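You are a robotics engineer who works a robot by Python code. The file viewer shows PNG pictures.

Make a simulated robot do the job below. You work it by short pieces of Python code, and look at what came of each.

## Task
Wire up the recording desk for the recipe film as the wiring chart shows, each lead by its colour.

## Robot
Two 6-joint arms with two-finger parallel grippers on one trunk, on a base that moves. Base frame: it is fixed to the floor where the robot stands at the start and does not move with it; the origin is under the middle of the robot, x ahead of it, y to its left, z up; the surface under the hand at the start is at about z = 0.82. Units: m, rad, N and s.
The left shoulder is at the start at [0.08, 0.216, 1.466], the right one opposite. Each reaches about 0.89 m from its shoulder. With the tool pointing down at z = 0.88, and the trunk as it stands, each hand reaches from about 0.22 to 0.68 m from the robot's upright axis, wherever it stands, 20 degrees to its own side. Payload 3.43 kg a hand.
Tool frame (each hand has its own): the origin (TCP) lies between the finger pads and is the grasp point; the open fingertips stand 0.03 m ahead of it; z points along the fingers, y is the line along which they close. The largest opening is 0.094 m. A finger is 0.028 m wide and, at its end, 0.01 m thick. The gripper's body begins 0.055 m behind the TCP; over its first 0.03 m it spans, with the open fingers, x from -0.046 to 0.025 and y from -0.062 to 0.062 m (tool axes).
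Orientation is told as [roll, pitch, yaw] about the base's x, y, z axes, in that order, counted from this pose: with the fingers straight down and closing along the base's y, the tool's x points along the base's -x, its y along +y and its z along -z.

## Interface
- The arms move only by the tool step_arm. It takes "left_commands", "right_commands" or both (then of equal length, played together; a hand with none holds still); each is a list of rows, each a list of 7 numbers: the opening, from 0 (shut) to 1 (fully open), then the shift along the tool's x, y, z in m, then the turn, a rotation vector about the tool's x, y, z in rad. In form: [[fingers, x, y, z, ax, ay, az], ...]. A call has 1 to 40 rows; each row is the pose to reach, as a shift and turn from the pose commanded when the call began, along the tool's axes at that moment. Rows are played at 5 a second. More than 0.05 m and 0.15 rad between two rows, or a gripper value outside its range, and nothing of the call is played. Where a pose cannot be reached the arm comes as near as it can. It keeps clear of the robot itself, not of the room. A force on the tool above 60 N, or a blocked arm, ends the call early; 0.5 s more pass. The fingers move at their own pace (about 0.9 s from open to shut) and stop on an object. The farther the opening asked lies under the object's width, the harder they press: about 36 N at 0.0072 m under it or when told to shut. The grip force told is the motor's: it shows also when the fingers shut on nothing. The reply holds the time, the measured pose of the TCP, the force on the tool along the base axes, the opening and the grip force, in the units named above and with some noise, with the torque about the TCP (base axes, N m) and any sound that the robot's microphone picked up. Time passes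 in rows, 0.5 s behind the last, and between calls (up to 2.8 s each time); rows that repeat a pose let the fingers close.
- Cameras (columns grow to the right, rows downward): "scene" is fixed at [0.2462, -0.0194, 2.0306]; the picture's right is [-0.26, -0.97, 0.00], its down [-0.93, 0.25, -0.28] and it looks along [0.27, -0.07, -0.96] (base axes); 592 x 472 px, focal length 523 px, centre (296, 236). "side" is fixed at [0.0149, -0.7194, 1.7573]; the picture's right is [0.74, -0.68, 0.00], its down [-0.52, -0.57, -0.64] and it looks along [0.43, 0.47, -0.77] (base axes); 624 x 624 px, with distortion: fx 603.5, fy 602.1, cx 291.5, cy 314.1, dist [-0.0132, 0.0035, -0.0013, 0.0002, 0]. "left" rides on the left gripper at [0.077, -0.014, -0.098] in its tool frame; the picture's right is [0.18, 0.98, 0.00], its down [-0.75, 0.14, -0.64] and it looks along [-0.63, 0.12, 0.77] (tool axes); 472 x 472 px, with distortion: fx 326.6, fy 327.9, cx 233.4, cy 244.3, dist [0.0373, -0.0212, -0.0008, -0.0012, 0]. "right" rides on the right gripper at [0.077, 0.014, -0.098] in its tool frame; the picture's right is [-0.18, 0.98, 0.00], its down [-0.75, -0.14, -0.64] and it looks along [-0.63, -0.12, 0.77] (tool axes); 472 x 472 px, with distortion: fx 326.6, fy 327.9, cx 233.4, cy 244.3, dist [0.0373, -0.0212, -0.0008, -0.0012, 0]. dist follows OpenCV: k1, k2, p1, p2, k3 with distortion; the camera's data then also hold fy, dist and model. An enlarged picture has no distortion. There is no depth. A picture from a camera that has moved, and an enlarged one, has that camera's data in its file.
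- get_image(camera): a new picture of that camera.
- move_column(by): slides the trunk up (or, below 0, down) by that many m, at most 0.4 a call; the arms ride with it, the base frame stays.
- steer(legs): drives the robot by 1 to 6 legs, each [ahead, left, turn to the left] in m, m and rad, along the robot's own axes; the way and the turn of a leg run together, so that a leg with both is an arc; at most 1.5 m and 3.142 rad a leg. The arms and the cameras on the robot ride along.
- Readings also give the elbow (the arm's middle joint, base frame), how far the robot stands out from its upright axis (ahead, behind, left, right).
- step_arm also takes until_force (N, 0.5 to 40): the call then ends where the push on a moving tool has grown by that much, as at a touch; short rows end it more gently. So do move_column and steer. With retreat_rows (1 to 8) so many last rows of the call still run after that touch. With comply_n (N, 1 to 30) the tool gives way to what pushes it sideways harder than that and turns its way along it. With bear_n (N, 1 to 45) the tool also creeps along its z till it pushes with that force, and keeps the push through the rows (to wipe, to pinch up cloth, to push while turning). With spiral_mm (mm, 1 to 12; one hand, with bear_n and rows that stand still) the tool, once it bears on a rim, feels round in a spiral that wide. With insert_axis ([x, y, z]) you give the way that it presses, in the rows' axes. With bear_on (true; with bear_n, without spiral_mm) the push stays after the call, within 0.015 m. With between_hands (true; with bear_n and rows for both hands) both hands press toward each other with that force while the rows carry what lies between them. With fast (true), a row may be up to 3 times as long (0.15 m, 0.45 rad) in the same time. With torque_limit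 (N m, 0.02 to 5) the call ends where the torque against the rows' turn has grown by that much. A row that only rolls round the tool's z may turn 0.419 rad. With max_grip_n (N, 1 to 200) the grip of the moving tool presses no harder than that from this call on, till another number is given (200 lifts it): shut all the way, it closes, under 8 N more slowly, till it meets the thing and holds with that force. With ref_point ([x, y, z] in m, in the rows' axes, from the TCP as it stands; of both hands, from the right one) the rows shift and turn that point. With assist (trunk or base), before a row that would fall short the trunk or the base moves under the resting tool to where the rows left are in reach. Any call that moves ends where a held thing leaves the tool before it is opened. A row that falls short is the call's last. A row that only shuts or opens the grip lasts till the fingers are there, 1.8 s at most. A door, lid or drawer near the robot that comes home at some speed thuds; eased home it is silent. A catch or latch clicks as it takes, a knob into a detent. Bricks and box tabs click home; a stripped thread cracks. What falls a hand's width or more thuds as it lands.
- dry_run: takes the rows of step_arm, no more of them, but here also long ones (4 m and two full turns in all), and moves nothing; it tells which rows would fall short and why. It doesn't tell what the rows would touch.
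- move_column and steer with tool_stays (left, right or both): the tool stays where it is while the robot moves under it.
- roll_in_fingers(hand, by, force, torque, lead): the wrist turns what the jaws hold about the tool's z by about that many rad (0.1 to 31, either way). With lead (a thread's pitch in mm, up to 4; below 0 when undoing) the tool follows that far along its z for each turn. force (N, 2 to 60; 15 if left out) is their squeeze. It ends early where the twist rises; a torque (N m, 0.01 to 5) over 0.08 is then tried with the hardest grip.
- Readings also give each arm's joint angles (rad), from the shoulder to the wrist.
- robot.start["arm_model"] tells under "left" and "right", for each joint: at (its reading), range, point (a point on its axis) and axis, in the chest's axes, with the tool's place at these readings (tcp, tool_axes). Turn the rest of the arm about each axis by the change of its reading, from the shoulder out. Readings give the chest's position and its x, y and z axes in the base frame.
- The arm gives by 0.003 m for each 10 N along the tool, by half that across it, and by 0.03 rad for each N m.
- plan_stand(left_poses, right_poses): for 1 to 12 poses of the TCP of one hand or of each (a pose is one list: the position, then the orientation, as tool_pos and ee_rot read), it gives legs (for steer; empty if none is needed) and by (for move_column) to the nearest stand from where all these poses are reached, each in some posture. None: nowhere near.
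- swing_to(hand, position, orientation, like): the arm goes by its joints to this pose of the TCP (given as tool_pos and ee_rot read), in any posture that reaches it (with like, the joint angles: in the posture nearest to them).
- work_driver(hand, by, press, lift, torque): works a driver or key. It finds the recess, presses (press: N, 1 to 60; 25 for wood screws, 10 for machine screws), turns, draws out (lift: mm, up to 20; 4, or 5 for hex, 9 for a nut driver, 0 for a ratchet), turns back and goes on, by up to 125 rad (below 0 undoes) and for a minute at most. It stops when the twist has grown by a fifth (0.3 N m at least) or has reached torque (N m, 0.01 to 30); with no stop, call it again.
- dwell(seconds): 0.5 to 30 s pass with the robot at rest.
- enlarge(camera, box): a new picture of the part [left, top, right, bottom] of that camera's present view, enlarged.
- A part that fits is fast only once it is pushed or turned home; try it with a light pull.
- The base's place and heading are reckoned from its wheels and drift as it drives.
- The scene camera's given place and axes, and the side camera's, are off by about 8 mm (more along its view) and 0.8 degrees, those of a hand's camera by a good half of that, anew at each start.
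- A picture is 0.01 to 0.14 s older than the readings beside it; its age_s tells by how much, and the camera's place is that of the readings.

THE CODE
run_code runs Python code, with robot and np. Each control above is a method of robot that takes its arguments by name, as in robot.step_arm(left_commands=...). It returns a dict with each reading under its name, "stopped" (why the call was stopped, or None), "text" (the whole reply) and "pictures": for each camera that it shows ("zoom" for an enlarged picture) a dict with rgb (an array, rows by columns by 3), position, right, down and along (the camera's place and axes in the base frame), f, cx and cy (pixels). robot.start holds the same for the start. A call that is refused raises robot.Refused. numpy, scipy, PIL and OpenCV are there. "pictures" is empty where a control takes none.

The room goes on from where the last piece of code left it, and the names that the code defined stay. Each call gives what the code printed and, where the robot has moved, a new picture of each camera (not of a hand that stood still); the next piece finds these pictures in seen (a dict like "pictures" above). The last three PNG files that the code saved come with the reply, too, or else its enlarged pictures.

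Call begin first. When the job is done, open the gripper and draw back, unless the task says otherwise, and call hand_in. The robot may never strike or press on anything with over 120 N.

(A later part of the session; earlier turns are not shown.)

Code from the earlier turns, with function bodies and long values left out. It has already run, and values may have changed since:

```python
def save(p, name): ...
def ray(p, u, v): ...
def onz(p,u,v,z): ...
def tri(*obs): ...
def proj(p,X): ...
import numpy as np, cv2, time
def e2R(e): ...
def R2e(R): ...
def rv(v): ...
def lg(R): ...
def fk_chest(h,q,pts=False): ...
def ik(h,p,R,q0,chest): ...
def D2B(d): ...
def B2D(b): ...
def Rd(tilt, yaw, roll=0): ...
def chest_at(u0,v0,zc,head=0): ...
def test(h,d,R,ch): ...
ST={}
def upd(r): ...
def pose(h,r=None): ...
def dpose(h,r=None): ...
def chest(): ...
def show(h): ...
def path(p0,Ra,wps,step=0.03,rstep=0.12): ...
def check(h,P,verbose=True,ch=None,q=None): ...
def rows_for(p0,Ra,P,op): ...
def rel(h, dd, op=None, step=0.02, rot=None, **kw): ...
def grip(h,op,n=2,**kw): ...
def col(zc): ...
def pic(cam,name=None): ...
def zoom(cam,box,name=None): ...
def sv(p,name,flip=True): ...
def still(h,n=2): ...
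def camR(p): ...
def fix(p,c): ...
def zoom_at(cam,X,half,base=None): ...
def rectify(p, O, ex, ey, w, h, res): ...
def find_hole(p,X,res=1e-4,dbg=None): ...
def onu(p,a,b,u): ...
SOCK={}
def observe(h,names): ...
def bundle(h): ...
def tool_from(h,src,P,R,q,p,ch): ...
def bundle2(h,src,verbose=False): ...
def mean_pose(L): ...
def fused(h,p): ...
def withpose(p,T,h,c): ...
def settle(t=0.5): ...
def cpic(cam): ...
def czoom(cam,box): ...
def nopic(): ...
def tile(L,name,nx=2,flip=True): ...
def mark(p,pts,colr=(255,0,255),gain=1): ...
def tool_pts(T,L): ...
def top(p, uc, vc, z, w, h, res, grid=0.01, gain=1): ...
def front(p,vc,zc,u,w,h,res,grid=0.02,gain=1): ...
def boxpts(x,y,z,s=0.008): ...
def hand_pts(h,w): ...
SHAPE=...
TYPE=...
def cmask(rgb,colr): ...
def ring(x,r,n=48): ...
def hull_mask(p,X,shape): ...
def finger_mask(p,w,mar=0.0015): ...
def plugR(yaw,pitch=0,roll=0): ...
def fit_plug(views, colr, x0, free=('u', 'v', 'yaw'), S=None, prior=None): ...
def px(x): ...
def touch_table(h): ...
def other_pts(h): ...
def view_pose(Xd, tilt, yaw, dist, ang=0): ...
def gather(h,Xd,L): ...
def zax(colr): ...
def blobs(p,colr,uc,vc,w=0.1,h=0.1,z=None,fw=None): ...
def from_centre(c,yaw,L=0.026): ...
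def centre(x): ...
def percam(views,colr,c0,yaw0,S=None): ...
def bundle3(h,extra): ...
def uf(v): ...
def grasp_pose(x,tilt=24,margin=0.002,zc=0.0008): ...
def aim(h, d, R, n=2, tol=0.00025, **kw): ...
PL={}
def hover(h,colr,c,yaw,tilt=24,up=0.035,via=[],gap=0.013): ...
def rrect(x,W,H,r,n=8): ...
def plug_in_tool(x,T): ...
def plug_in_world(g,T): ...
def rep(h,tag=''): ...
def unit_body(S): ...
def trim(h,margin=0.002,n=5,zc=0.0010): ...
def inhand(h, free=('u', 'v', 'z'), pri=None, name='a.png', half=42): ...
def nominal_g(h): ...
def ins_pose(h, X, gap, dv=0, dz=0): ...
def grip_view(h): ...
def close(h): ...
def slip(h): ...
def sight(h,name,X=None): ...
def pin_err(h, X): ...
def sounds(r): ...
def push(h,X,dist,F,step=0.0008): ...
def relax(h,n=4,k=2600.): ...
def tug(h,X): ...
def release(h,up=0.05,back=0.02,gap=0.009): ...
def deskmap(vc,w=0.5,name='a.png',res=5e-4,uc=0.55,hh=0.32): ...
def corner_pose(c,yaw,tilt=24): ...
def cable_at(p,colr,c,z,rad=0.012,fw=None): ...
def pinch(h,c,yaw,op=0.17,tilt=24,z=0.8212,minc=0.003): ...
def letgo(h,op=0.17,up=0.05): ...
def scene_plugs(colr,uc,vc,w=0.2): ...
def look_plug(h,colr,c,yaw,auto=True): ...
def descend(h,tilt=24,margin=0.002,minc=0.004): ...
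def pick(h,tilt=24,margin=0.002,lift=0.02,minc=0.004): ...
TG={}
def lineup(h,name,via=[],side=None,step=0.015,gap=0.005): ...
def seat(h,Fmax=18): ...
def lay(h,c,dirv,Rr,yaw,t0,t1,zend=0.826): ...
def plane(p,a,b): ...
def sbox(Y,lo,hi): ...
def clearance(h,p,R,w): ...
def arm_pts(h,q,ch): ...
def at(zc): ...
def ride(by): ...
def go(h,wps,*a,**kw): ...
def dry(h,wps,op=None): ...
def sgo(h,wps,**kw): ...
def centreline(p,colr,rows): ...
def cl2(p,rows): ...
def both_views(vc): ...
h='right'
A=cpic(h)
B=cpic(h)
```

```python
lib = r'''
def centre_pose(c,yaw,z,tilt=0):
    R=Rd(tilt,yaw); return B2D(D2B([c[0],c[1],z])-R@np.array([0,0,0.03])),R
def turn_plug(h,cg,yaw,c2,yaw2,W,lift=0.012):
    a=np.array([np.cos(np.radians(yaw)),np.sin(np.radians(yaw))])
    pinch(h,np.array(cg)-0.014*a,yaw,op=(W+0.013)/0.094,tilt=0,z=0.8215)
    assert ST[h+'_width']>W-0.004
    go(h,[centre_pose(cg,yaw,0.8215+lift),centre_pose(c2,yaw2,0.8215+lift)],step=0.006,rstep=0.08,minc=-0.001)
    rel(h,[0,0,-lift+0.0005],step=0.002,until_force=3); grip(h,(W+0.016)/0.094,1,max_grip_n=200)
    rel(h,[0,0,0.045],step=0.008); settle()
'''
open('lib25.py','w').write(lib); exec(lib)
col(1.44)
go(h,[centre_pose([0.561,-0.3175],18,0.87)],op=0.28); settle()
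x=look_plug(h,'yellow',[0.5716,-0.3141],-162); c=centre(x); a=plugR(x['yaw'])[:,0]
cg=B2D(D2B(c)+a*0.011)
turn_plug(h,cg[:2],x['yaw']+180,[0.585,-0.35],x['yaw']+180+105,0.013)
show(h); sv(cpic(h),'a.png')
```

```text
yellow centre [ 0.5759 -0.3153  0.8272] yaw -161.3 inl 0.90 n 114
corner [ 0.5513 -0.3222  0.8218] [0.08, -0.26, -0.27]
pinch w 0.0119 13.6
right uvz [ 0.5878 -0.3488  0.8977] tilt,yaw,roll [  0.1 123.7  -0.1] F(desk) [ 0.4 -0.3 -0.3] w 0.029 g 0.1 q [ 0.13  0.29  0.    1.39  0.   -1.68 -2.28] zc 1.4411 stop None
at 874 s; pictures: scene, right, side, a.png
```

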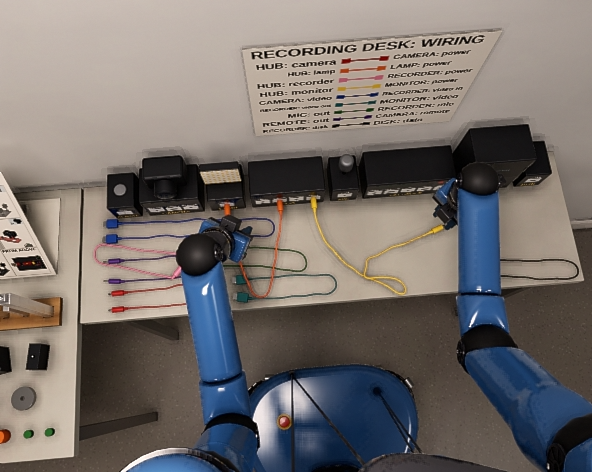

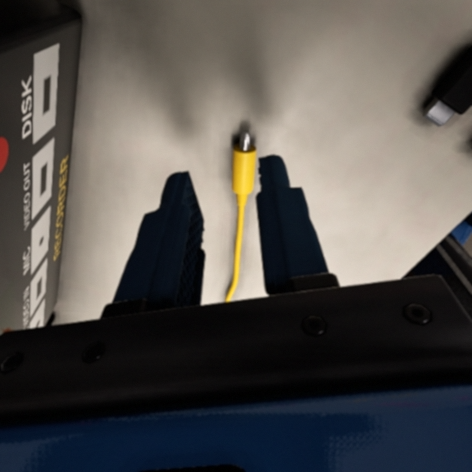

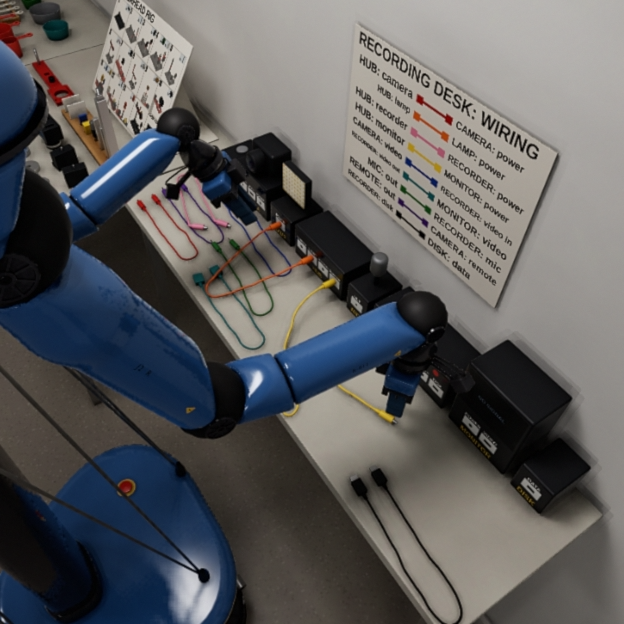

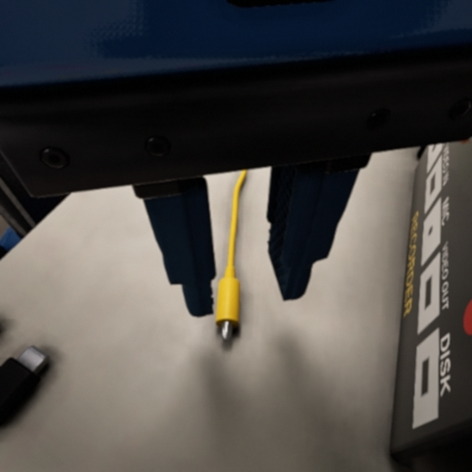

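```python
c0=B2D(onz(seen['right'],243,170,0.827)); print(c0)
x=hover(h,'yellow',c0,-60,via=[([0.56,-0.34,0.92],Rd(10,30))])
pick(h)
L=lineup(h,'mon_power',via=[([0.58,-0.37,0.90],Rd(24,-30))],step=0.008); tile(L,'b.png')
```

```text
[ 0.5782 -0.3443  0.827 ]
yellow centre [ 0.575  -0.3418  0.8272] yaw -70.4 inl 0.92 n 110
clear (0.0531, 'body', 'rec')
trim along 1.4 lat -0.4 z -0.9 Fz -0.3 inl 0.80 dyaw 0.9
trim along -0.7 lat 0.1 z -0.1 Fz 0.1 inl 0.82 dyaw 0.9
width 0.0114 force 35.7 F [0.04, 0.14, 0.11]
plug in tool [-0.013   0.      0.0355]
slip: top rows 364 364 w 0.0114
hole [ 0.     -1.6399 -0.1139] [0.0071 0.0068]
hole [ 0.     -2.0454  0.2691] [0.0071 0.0069]
tip [-4.8 -0.6 -0.4] F [ 0.2  0.5 -0. ]
slip: top rows 364 365 w 0.0114
at 909 s; pictures: scene, right, side, a.png, b.png
```

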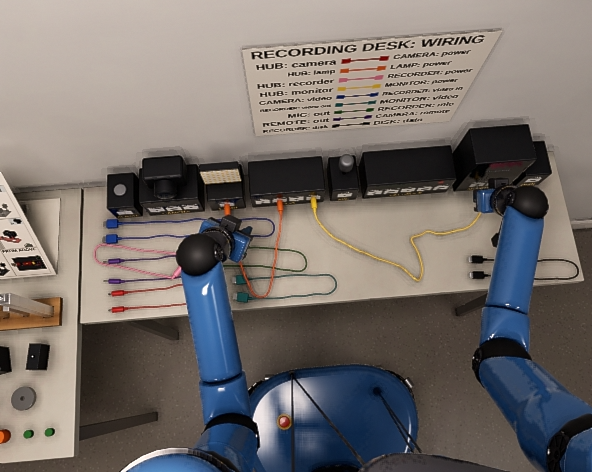

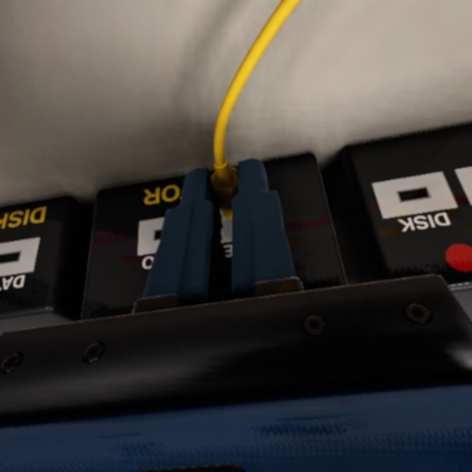

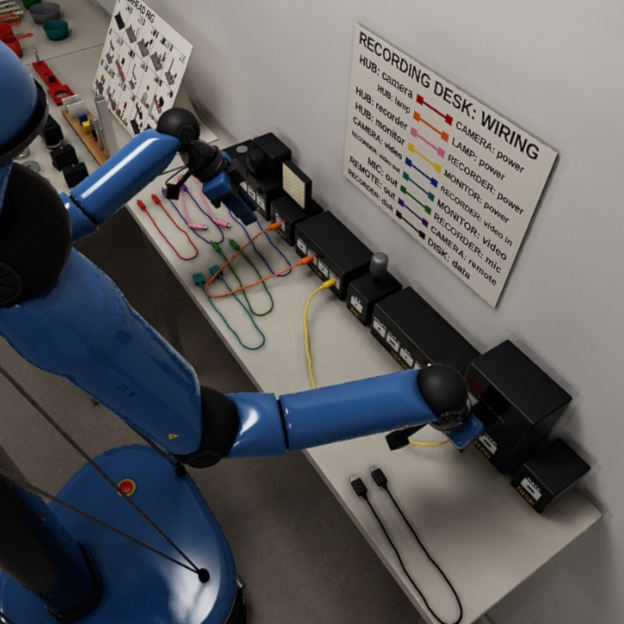

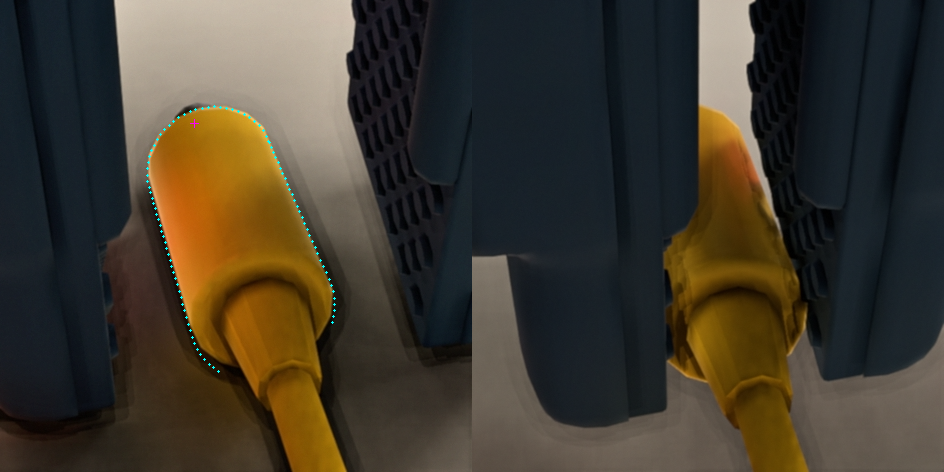

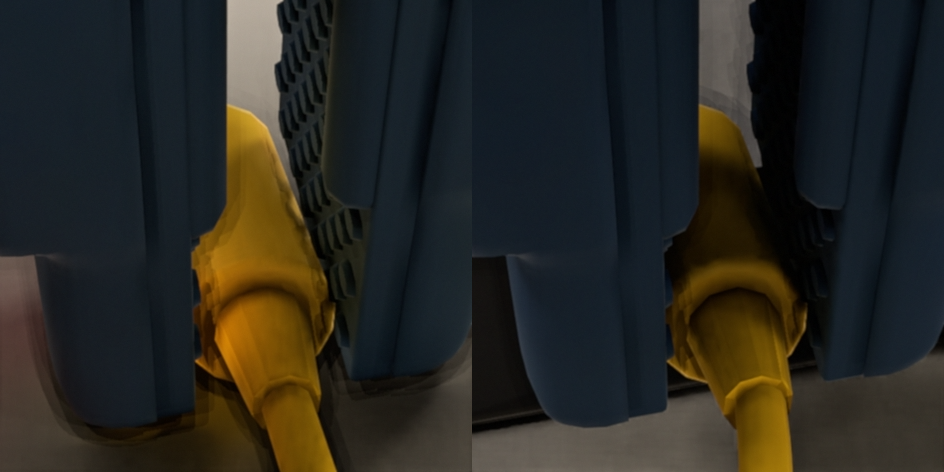

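```python
ok=seat(h); assert ok
release(h); SOCK['mon_power']=TG[h]
rel(h,[-0.01,-0.03,0.0]); settle(); chk=zoom_at(h,TG[h],50)
col(1.46)
VB=gather(h,[0.49,-0.427,0.825],[(24,0,0.06,0),(0,0,0.04,0.02),(10,50,0.05,0),(20,88,0.05,0)])
tile([chk]+[v[0] for v in VB[:3]],'a.png')
```

```text
STOP stopped in row 11 (right hand): the force on the tool changed by as much as was asked; the commanded pose now lies on the row's line, as far along as the tool got
push 11.8 mm lim 5 -> tip [ 1.4  0.3 -0.7] F end [ 0.6  0.7 -0.7] F [-1.2  0.3  0.3] [] 
push 12.6 mm lim 18 -> tip [ 6.6 -0.5 -0.3] F end [-10.9   1.2  -0.2] F [-12.    1.2   2. ] ['heard: snap'] 
relaxed [-0.4  0.1  0.3]
pull: tip 6.3 -> 6.9 F [ 4.2 -1.2 -1.7] []
relaxed [-0.7 -0.5 -1.2] []
released [] 0.0215
at 941 s; pictures: scene, right, side, a.png
```

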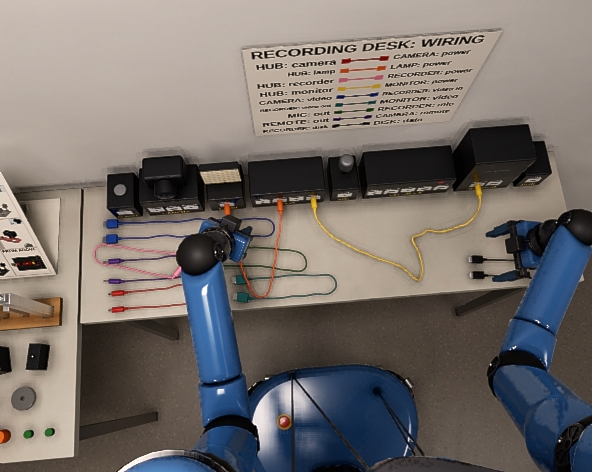

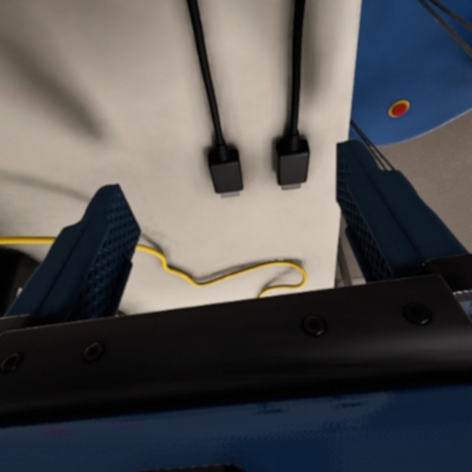

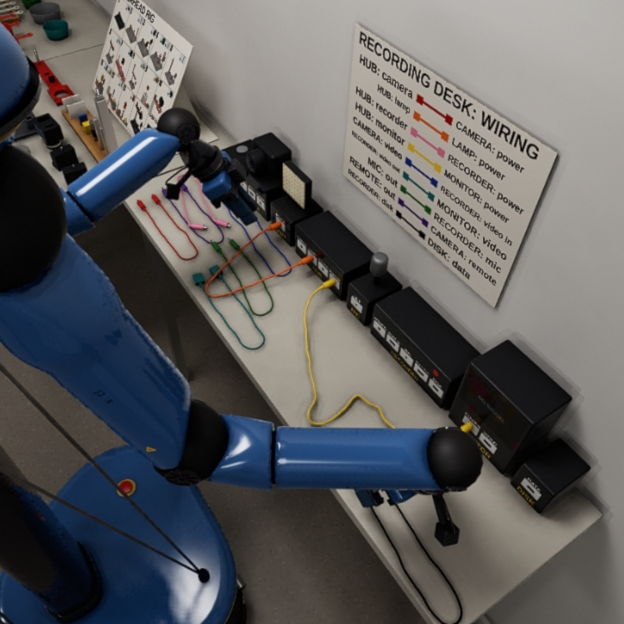

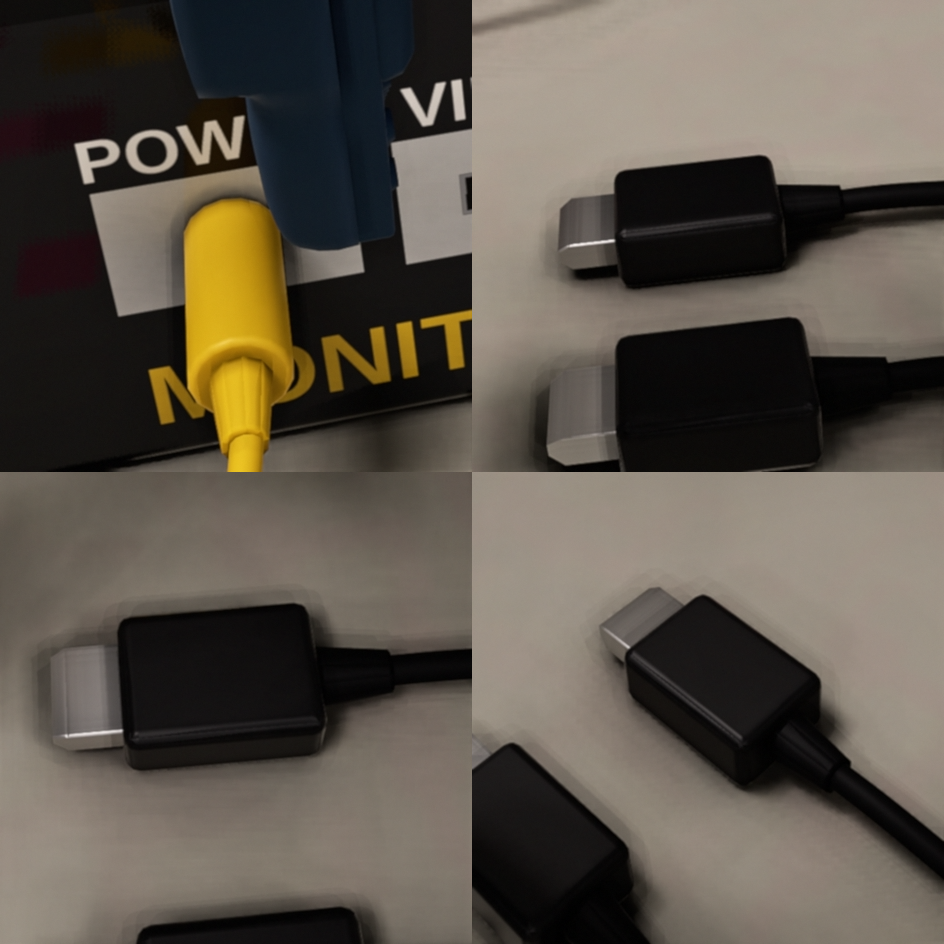

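```python
S=dict(SHAPE['usb'],W=0.018,H=0.012,r=0.0012,bf=0.0012,br=0.0012,pin=0.009)
x,im=fit_plug(VB,'black',dict(u=0.491,v=-0.415,z=0.826,yaw=84),free=('u','v','yaw'),S=S); px(x)
x,im=fit_plug(VB,'black',x,free=('u','v','yaw','W','H','L','z'),S=S,prior={'L':(0.026,0.002)}); px(x)
for vw in VB:
    y,i_=fit_plug([vw],'black',x,free=('u','v','yaw'),S=S); y,i_=fit_plug([vw],'black',y,free=('u','v','yaw','W','H'),S=S); px(y)
tile(im,'a.png')
```

```text
{'pitch': 0, 'roll': 0, 'L': 0.026, 'W': 0.018, 'H': 0.012, 'u': 0.4947, 'v': -0.4136, 'z': 0.826, 'yaw': 84.1356, 'med': 0.7108, 'inl': 0.393, 'n': 542}
{'pitch': 0, 'roll': 0, 'L': 0.026, 'W': 0.0176, 'H': 0.0109, 'u': 0.4954, 'v': -0.4135, 'z': 0.8249, 'yaw': 83.9456, 'med': 0.2769, 'inl': 0.5696, 'n': 539}
{'pitch': 0, 'roll': 0, 'L': 0.026, 'W': 0.0232, 'H': 0.0066, 'u': 0.4956, 'v': -0.4133, 'z': 0.8249, 'yaw': 84.1506, 'med': 0.0387, 'inl': 0.9091, 'n': 132}
{'pitch': 0, 'roll': 0, 'L': 0.026, 'W': 0.018, 'H': 0.0092, 'u': 0.4947, 'v': -0.4129, 'z': 0.8249, 'yaw': 84.1683, 'med': 0.0436, 'inl': 0.9429, 'n': 140}
{'pitch': 0, 'roll': 0, 'L': 0.026, 'W': 0.0172, 'H': 0.0113, 'u': 0.4958, 'v': -0.414, 'z': 0.8249, 'yaw': 83.9883, 'med': 0.0298, 'inl': 0.9008, 'n': 131}
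{'pitch': 0, 'roll': 0, 'L': 0.026, 'W': 0.0173, 'H': 0.0121, 'u': 0.4952, 'v': -0.4142, 'z': 0.8249, 'yaw': 84.1721, 'med': 0.0541, 'inl': 0.8819, 'n': 127}
at 941 s; pictures: a.png
```

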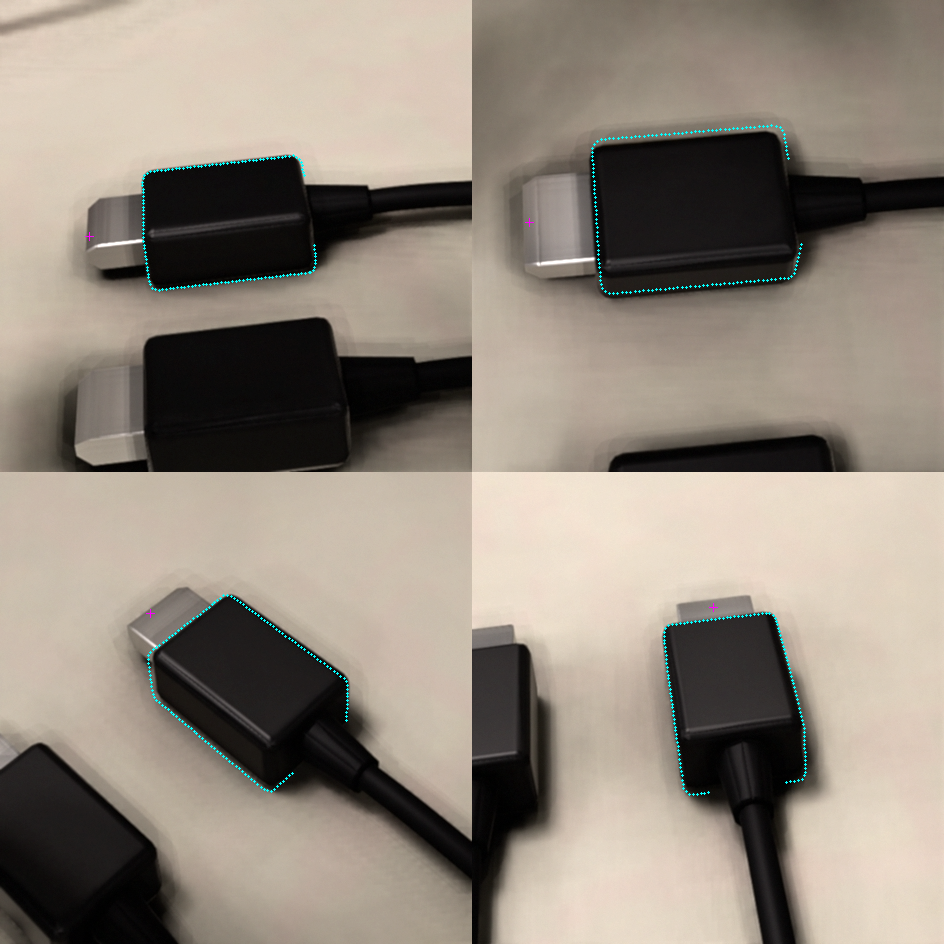

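```python
SHAPE['usb'].update(W=0.0172,H=0.011,r=0.0012,bf=0.0012,br=0.0012,pin=0.009)
col(1.48)
x=hover(h,'black',[0.494,-0.4265],84,gap=0.011)
pick(h)
go(h,[([0.56,-0.45,0.895],Rd(24,60)),([0.60,-0.50,0.905],Rd(24,25))],step=0.008,rstep=0.06)
col(1.42)
L=lineup(h,'disk_data',step=0.008,side=-0.04); tile(L,'b.png')
```

```text
black centre [ 0.4936 -0.4283  0.8255] yaw 84.0 inl 0.76 n 131
clear (0.0604, 'cam', 'table')
trim along 1.0 lat -0.4 z -1.2 Fz -0.3 inl 0.75 dyaw -0.5
trim along -0.7 lat 0.8 z 0.5 Fz -0.2 inl 0.72 dyaw -0.5
width 0.0169 force 35.7 F [0.35, -0.28, 0.19]
plug in tool [-0.0126  0.      0.0363]
slip: top rows 471 471 w 0.0169
hole [ 0.     -1.6435 -1.1867] [0.0137 0.006 ]
hole [ 0.     -2.0943 -0.024 ] [0.0137 0.006 ]
tip [-5.7 -0.  -0. ] F [-0.5  0.2  0.1]
slip: top rows 471 471 w 0.0169
at 971 s; pictures: scene, right, side, a.png, b.png
```

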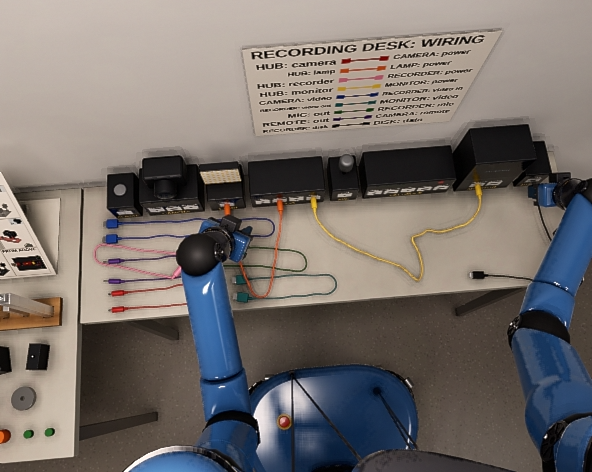

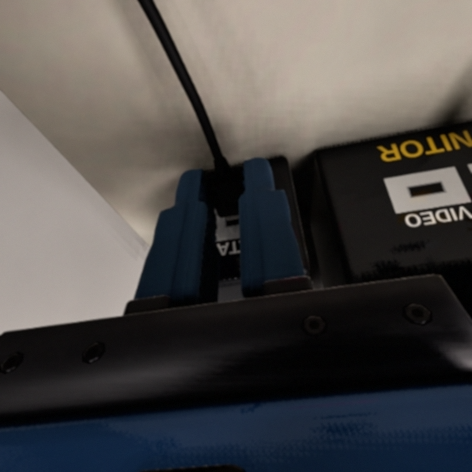

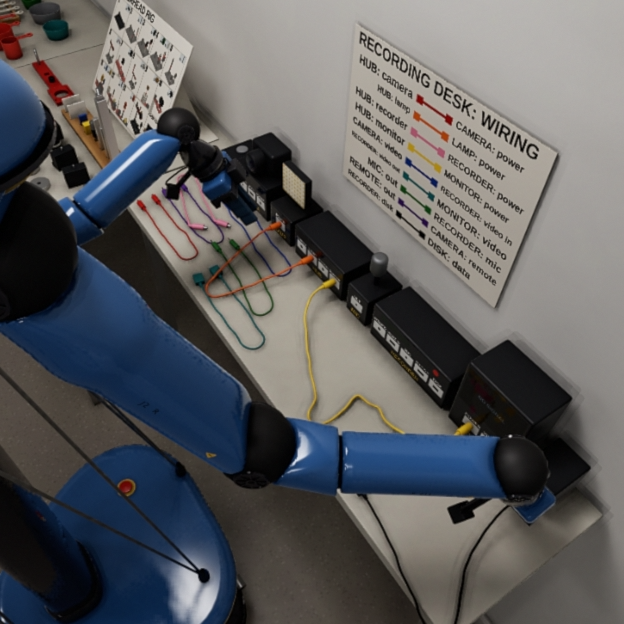

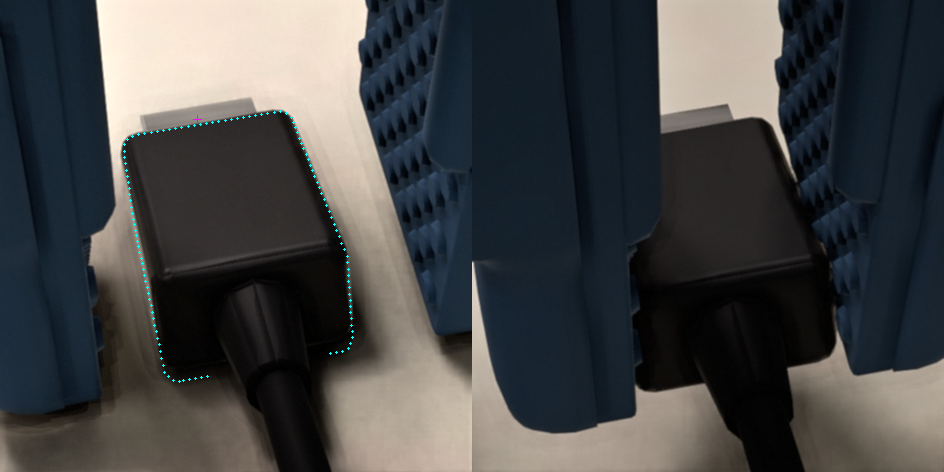

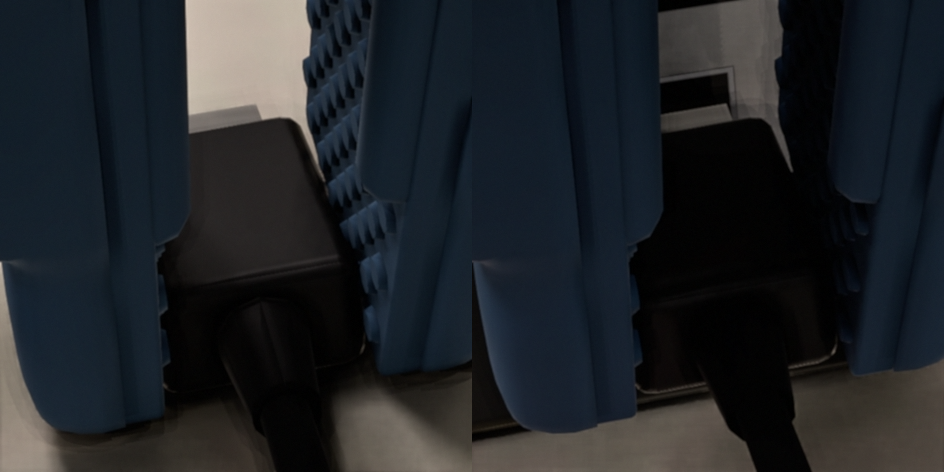

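```python
ok=seat(h)
if ok:
    release(h); SOCK['disk_data']=TG[h]; rel(h,[-0.01,0.035,0.0]); settle(); sv(zoom_at(h,TG[h],50),'a.png')
else: tile(slip(h),'a.png')
```

```text
STOP stopped in row 7 (right hand): the force on the tool changed by as much as was asked; the commanded pose now lies on the row's line, as far along as the tool got
push 12.7 mm lim 5 -> tip [-1.7  0.2  0.5] F end [ 0.3 -0.1  1.5] F [-0.   0.   0.8] [] 
not entered
slip: top rows 471 471 w 0.0169
at 975 s; pictures: scene, right, side, a.png
```

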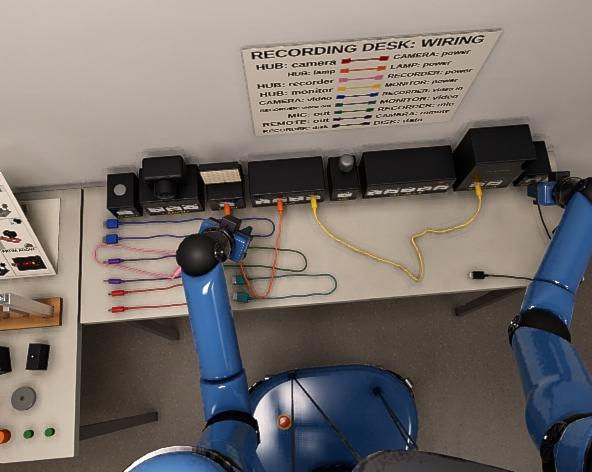

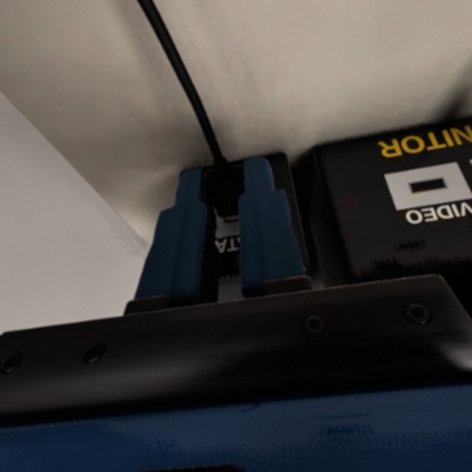

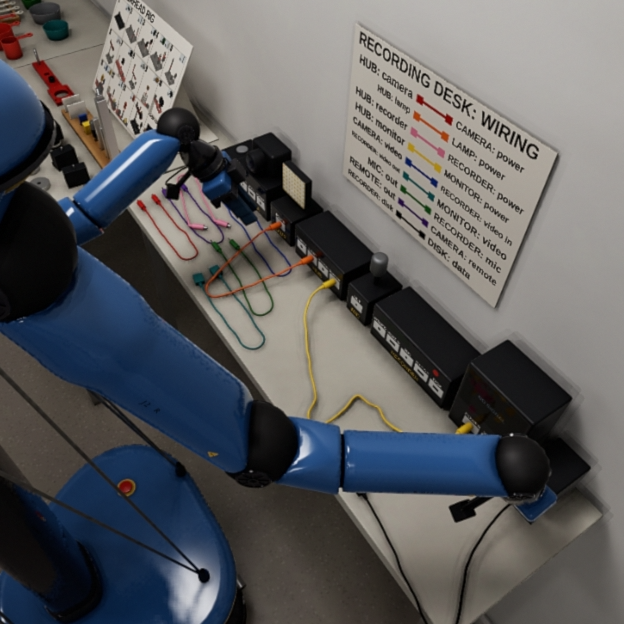

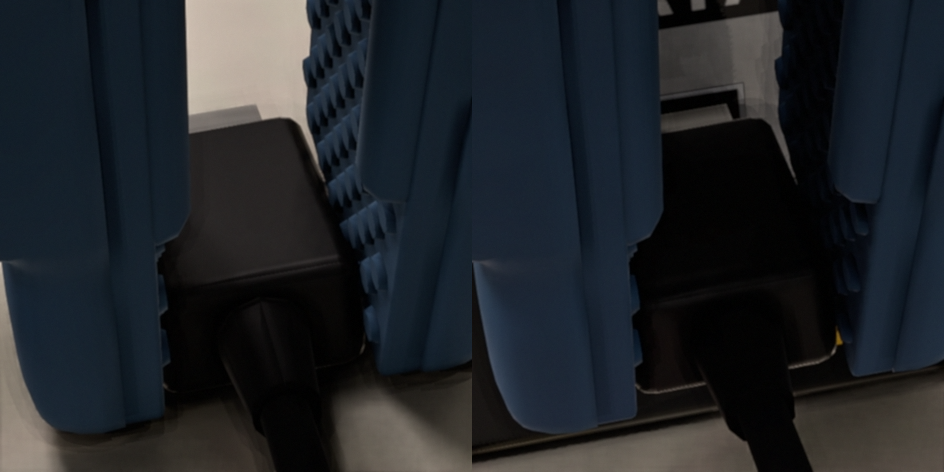

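```python
rel(h,[-0.001,0,0.0007]); print(pin_err(h,TG[h])); A=czoom(h,[195,195,255,255])
e,r=push(h,TG[h],0.009,6); B=czoom(h,[195,195,255,255])
tile([np.clip(A['rgb']*2.,0,255).astype('u1'),np.clip(B['rgb']*2.,0,255).astype('u1')],'a.png')
```

```text
[-3.1407  0.352   1.2435]
STOP stopped in row 10 (right hand): the force on the tool changed by as much as was asked; the commanded pose now lies on the row's line, as far along as the tool got
push 9.0 mm lim 6 -> tip [0.1 0.2 0.6] F end [-1.2 -0.7 -1.4] F [-2.4 -1.   0.1] []
at 978 s; pictures: scene, side, a.png
```

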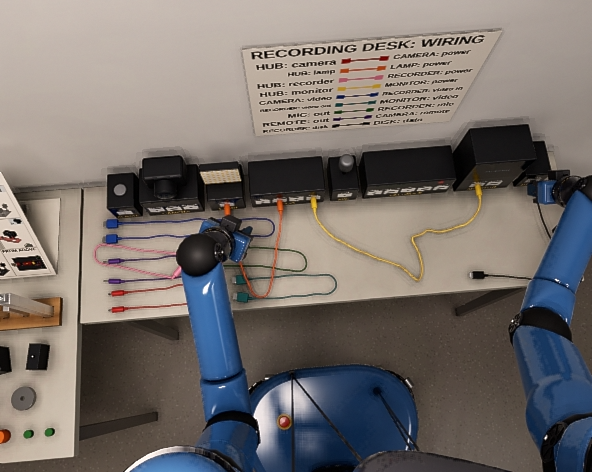

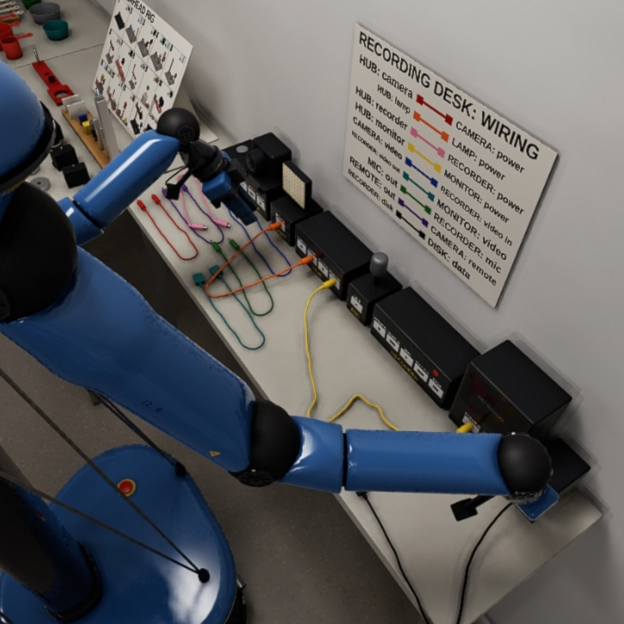

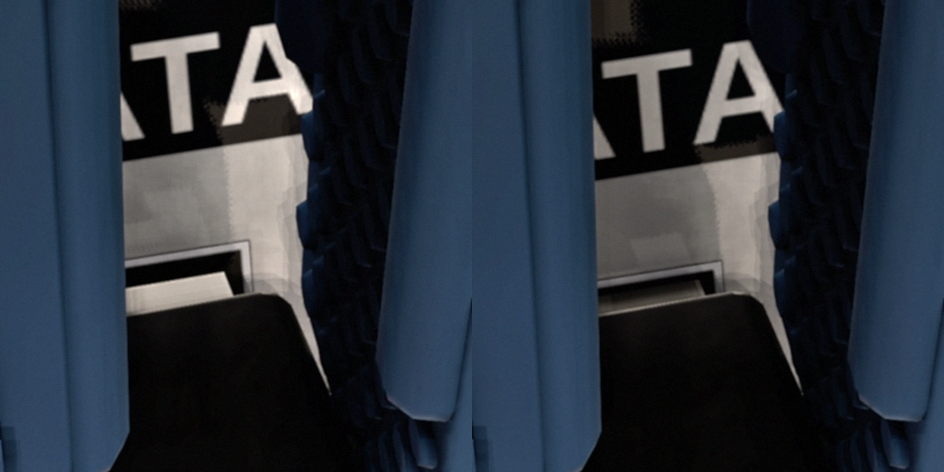

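```python
e,r=push(h,TG[h],0.014,20)
if sounds(r):
    tug(h,TG[h]); release(h); SOCK['disk_data']=TG[h]; rel(h,[-0.01,0.035,0.0]); settle(); sv(zoom_at(h,TG[h],50),'a.png')
else: tile(slip(h),'a.png')
```

```text
push 14.0 mm lim 20 -> tip [ 6.5 -1.   0.4] F end [-16.2  -1.7   1.6] F [-17.8  -0.9   2. ] ['heard: snap'] 
relaxed [-1.2  0.  -0. ]
pull: tip 6.7 -> 7.4 F [2.1 0.1 0.6] []
relaxed [-0.8  0.4  0.8] []
released [] 0.0267
at 996 s; pictures: scene, right, side, a.png
```

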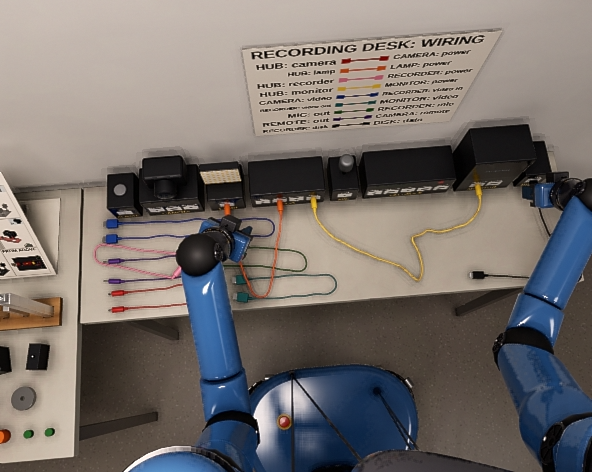

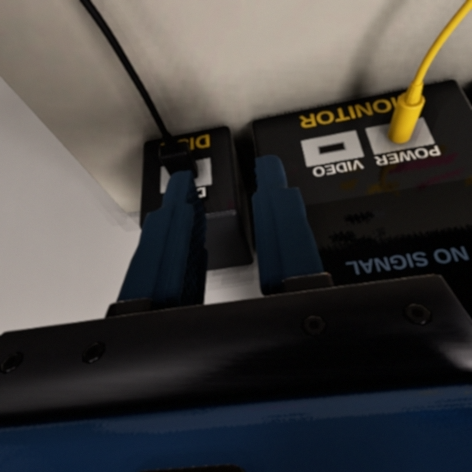

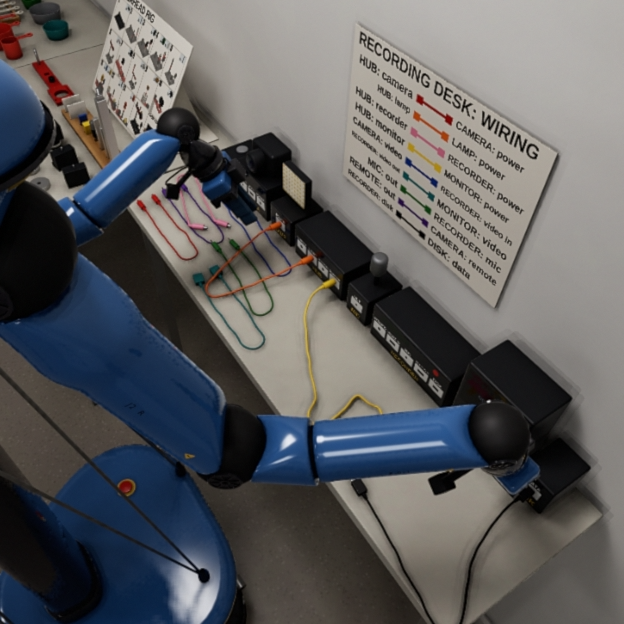

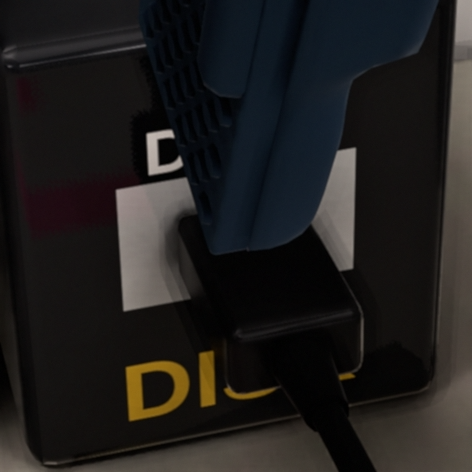

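```python
lib = r'''
def seat(h,Fmax=20):
    X=TG[h]; S=SHAPE[TYPE[PL[h]['colr']]]
    e0=pin_err(h,X); e,r=push(h,X,(3-e0[0])/1e3+0.005,6); s=sounds(r)
    if e[0]<0.0: print('not entered'); return False
    e,r=push(h,X,S['pin']-e[0]/1e3+0.005,Fmax); s+=sounds(r)
    if not s: print('no snap'); return False
    f=tug(h,X); return True
def mouth(h):
    box={'right':[195,190,265,260],'left':[210,190,280,260]}[h]
    a=czoom(h,box)['rgb'].astype(float); return np.clip(255*(a/max(60,np.percentile(a,99)))**0.7,0,255).astype('u1')
def finish(h,name,dv):
    ok=seat(h)
    if ok:
        release(h); SOCK[name]=TG[h]; rel(h,[-0.005,dv,0.012]); settle(); sv(zoom_at(h,TG[h],55),'a.png')
    else: tile([slip(h)[1],mouth(h)],'a.png')
    return ok
'''
open('lib26.py','w').write(lib); exec(lib)
go(h,[([0.55,-0.48,0.93],Rd(24,20))]); col(1.495)
x=hover(h,'black',[0.456,-0.426],84,gap=0.011,via=[([0.49,-0.45,0.92],Rd(24,60))])
pick(h)
go(h,[([0.52,-0.40,0.90],Rd(24,60)),([0.57,-0.38,0.91],Rd(24,25))],step=0.008,rstep=0.06)
col(1.45)
L=lineup(h,'rec_disk',step=0.008,side=-0.035); tile([L[1],mouth(h)],'b.png')
```

```text
black centre [ 0.457  -0.423   0.8255] yaw 84.0 inl 0.89 n 130
clear (0.0604, 'cam', 'table')
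trim along -1.3 lat 0.4 z -0.0 Fz -0.1 inl 0.72 dyaw 0.0
trim along -2.1 lat 0.5 z 0.0 Fz -0.4 inl 0.62 dyaw 0.1
trim along -0.1 lat -0.3 z -0.8 Fz -0.2 inl 0.66 dyaw -0.1
trim along -0.4 lat 0.9 z -0.3 Fz 0.0 inl 0.62 dyaw 0.2
width 0.0167 force 35.8 F [0.02, 0.13, 0.07]
plug in tool [-0.0125  0.      0.0372]
slip: top rows 471 471 w 0.0167
hole [-0.     -0.4631 -0.6871] [0.0137 0.006 ]
hole [ 0.     -0.6515  0.671 ] [0.0136 0.006 ]
tip [-5.9  0.1 -1. ] F [ 0.7 -0.9 -0.5]
slip: top rows 471 471 w 0.0167
at 1034 s; pictures: scene, right, side, a.png, b.png
```

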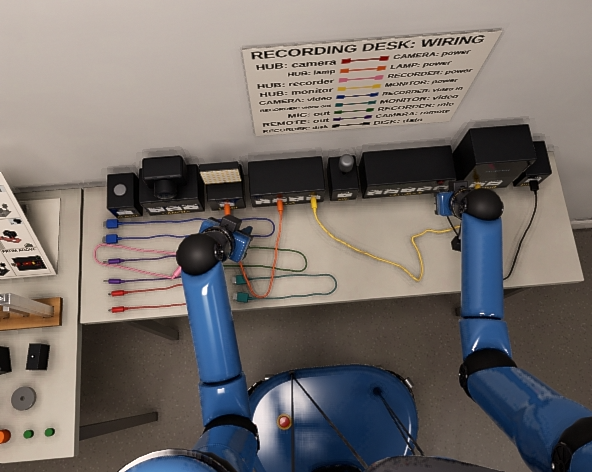

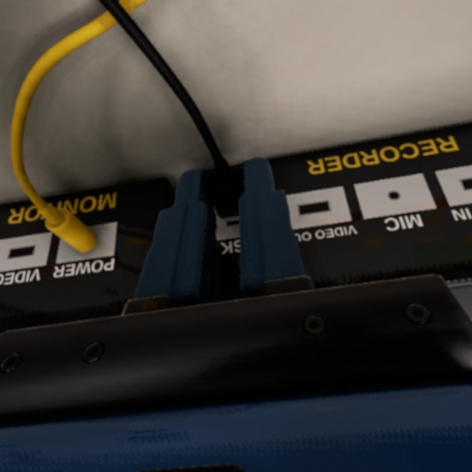

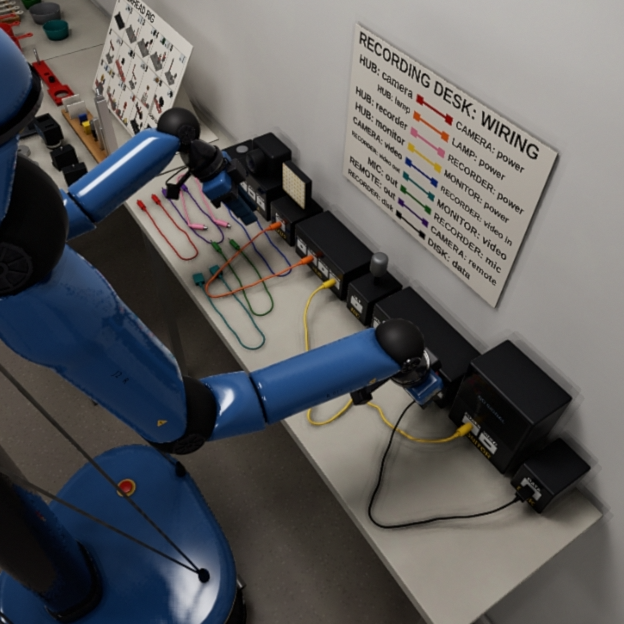

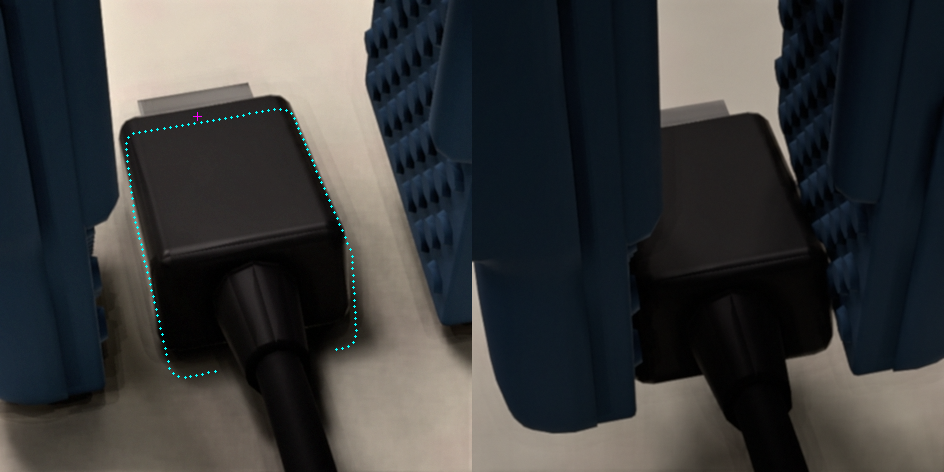

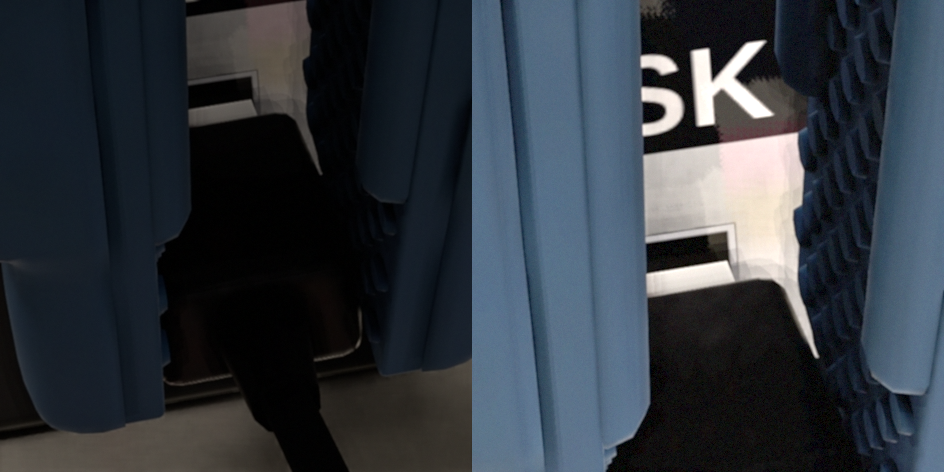

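```python
ok=finish(h,'rec_disk',0.045)
```

```text
STOP stopped in row 13 (right hand): the force on the tool changed by as much as was asked; the commanded pose now lies on the row's line, as far along as the tool got
push 13.9 mm lim 6 -> tip [ 0.7 -0.7 -1.3] F end [-0.2 -0.5 -0.9] F [-1.1 -0.1 -0.1] [] 
push 13.3 mm lim 20 -> tip [ 6.6  1.2 -0.9] F end [-13.3  -1.1   2.1] F [-13.9  -0.9   3.1] ['heard: snap'] 
relaxed [3.4 1.4 0.1]
pull: tip 7.6 -> 7.5 F [ 7.   1.1 -0.9] []
relaxed [-0.8  0.  -2.2] []
released [] 0.0265
at 1061 s; pictures: scene, right, side, a.png
```

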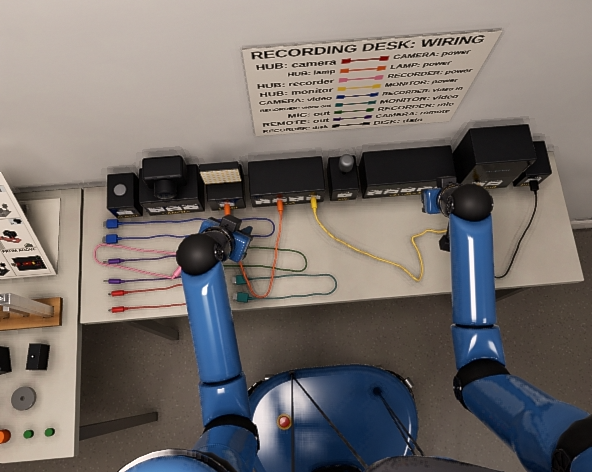

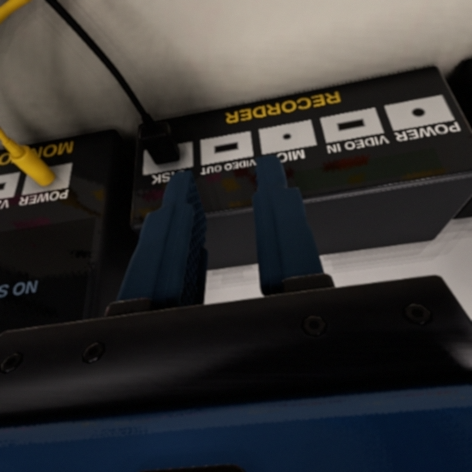

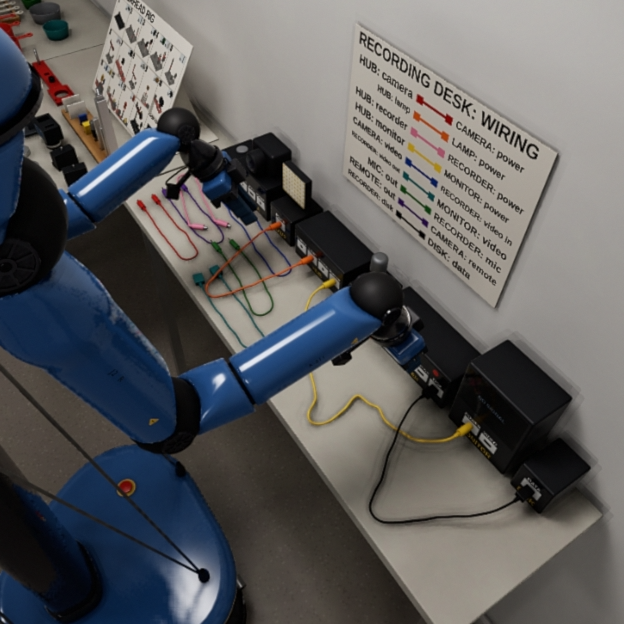

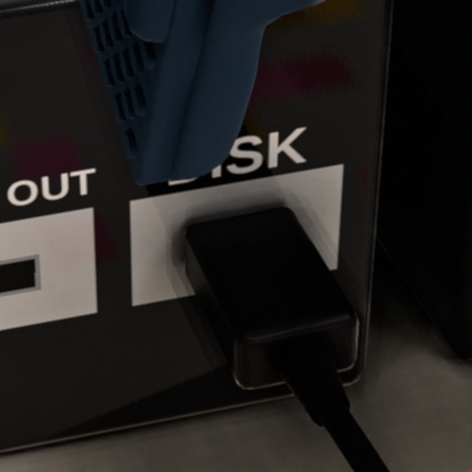

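```python
lib = r'''
def relax(h,n=5,k=3800.):
    for i in range(n):
        settle(); f=B2D(ST[h+'_mean force'])
        if np.abs(f).max()<1.6: break
        rel(h,np.clip(f/np.array([k,6000.,6000.]),-0.008,0.008),step=0.002)
    settle(); return B2D(ST[h+'_mean force']).round(1)
def tug(h,X):
    f=relax(h); print('relaxed',f); e0=pin_err(h,X); s=[]
    for i in range(3):
        if f[0]>1.6: break
        r=rel(h,[-0.0009,0,0],step=0.0005); settle(); f=B2D(ST[h+'_mean force']); s+=sounds(r)
    e1=pin_err(h,X); print('pull: tip %.1f -> %.1f'%(e0[0],e1[0]),'F',f.round(1),s)
    r=rel(h,[f[0]/2600+0.0005,0,0],step=0.0008); print('relaxed',relax(h),sounds(r)); return f[0]
'''
open('lib27.py','w').write(lib); exec(lib)
go('right',[([0.55,-0.42,0.98],Rd(30,0))])
go('left',[([0.55,0.40,0.98],Rd(30,0))])
im,_=deskmap(-0.03,0.56,res=6e-4)
```

```text
at 1065 s; pictures: scene, right, left, side, a.png
```

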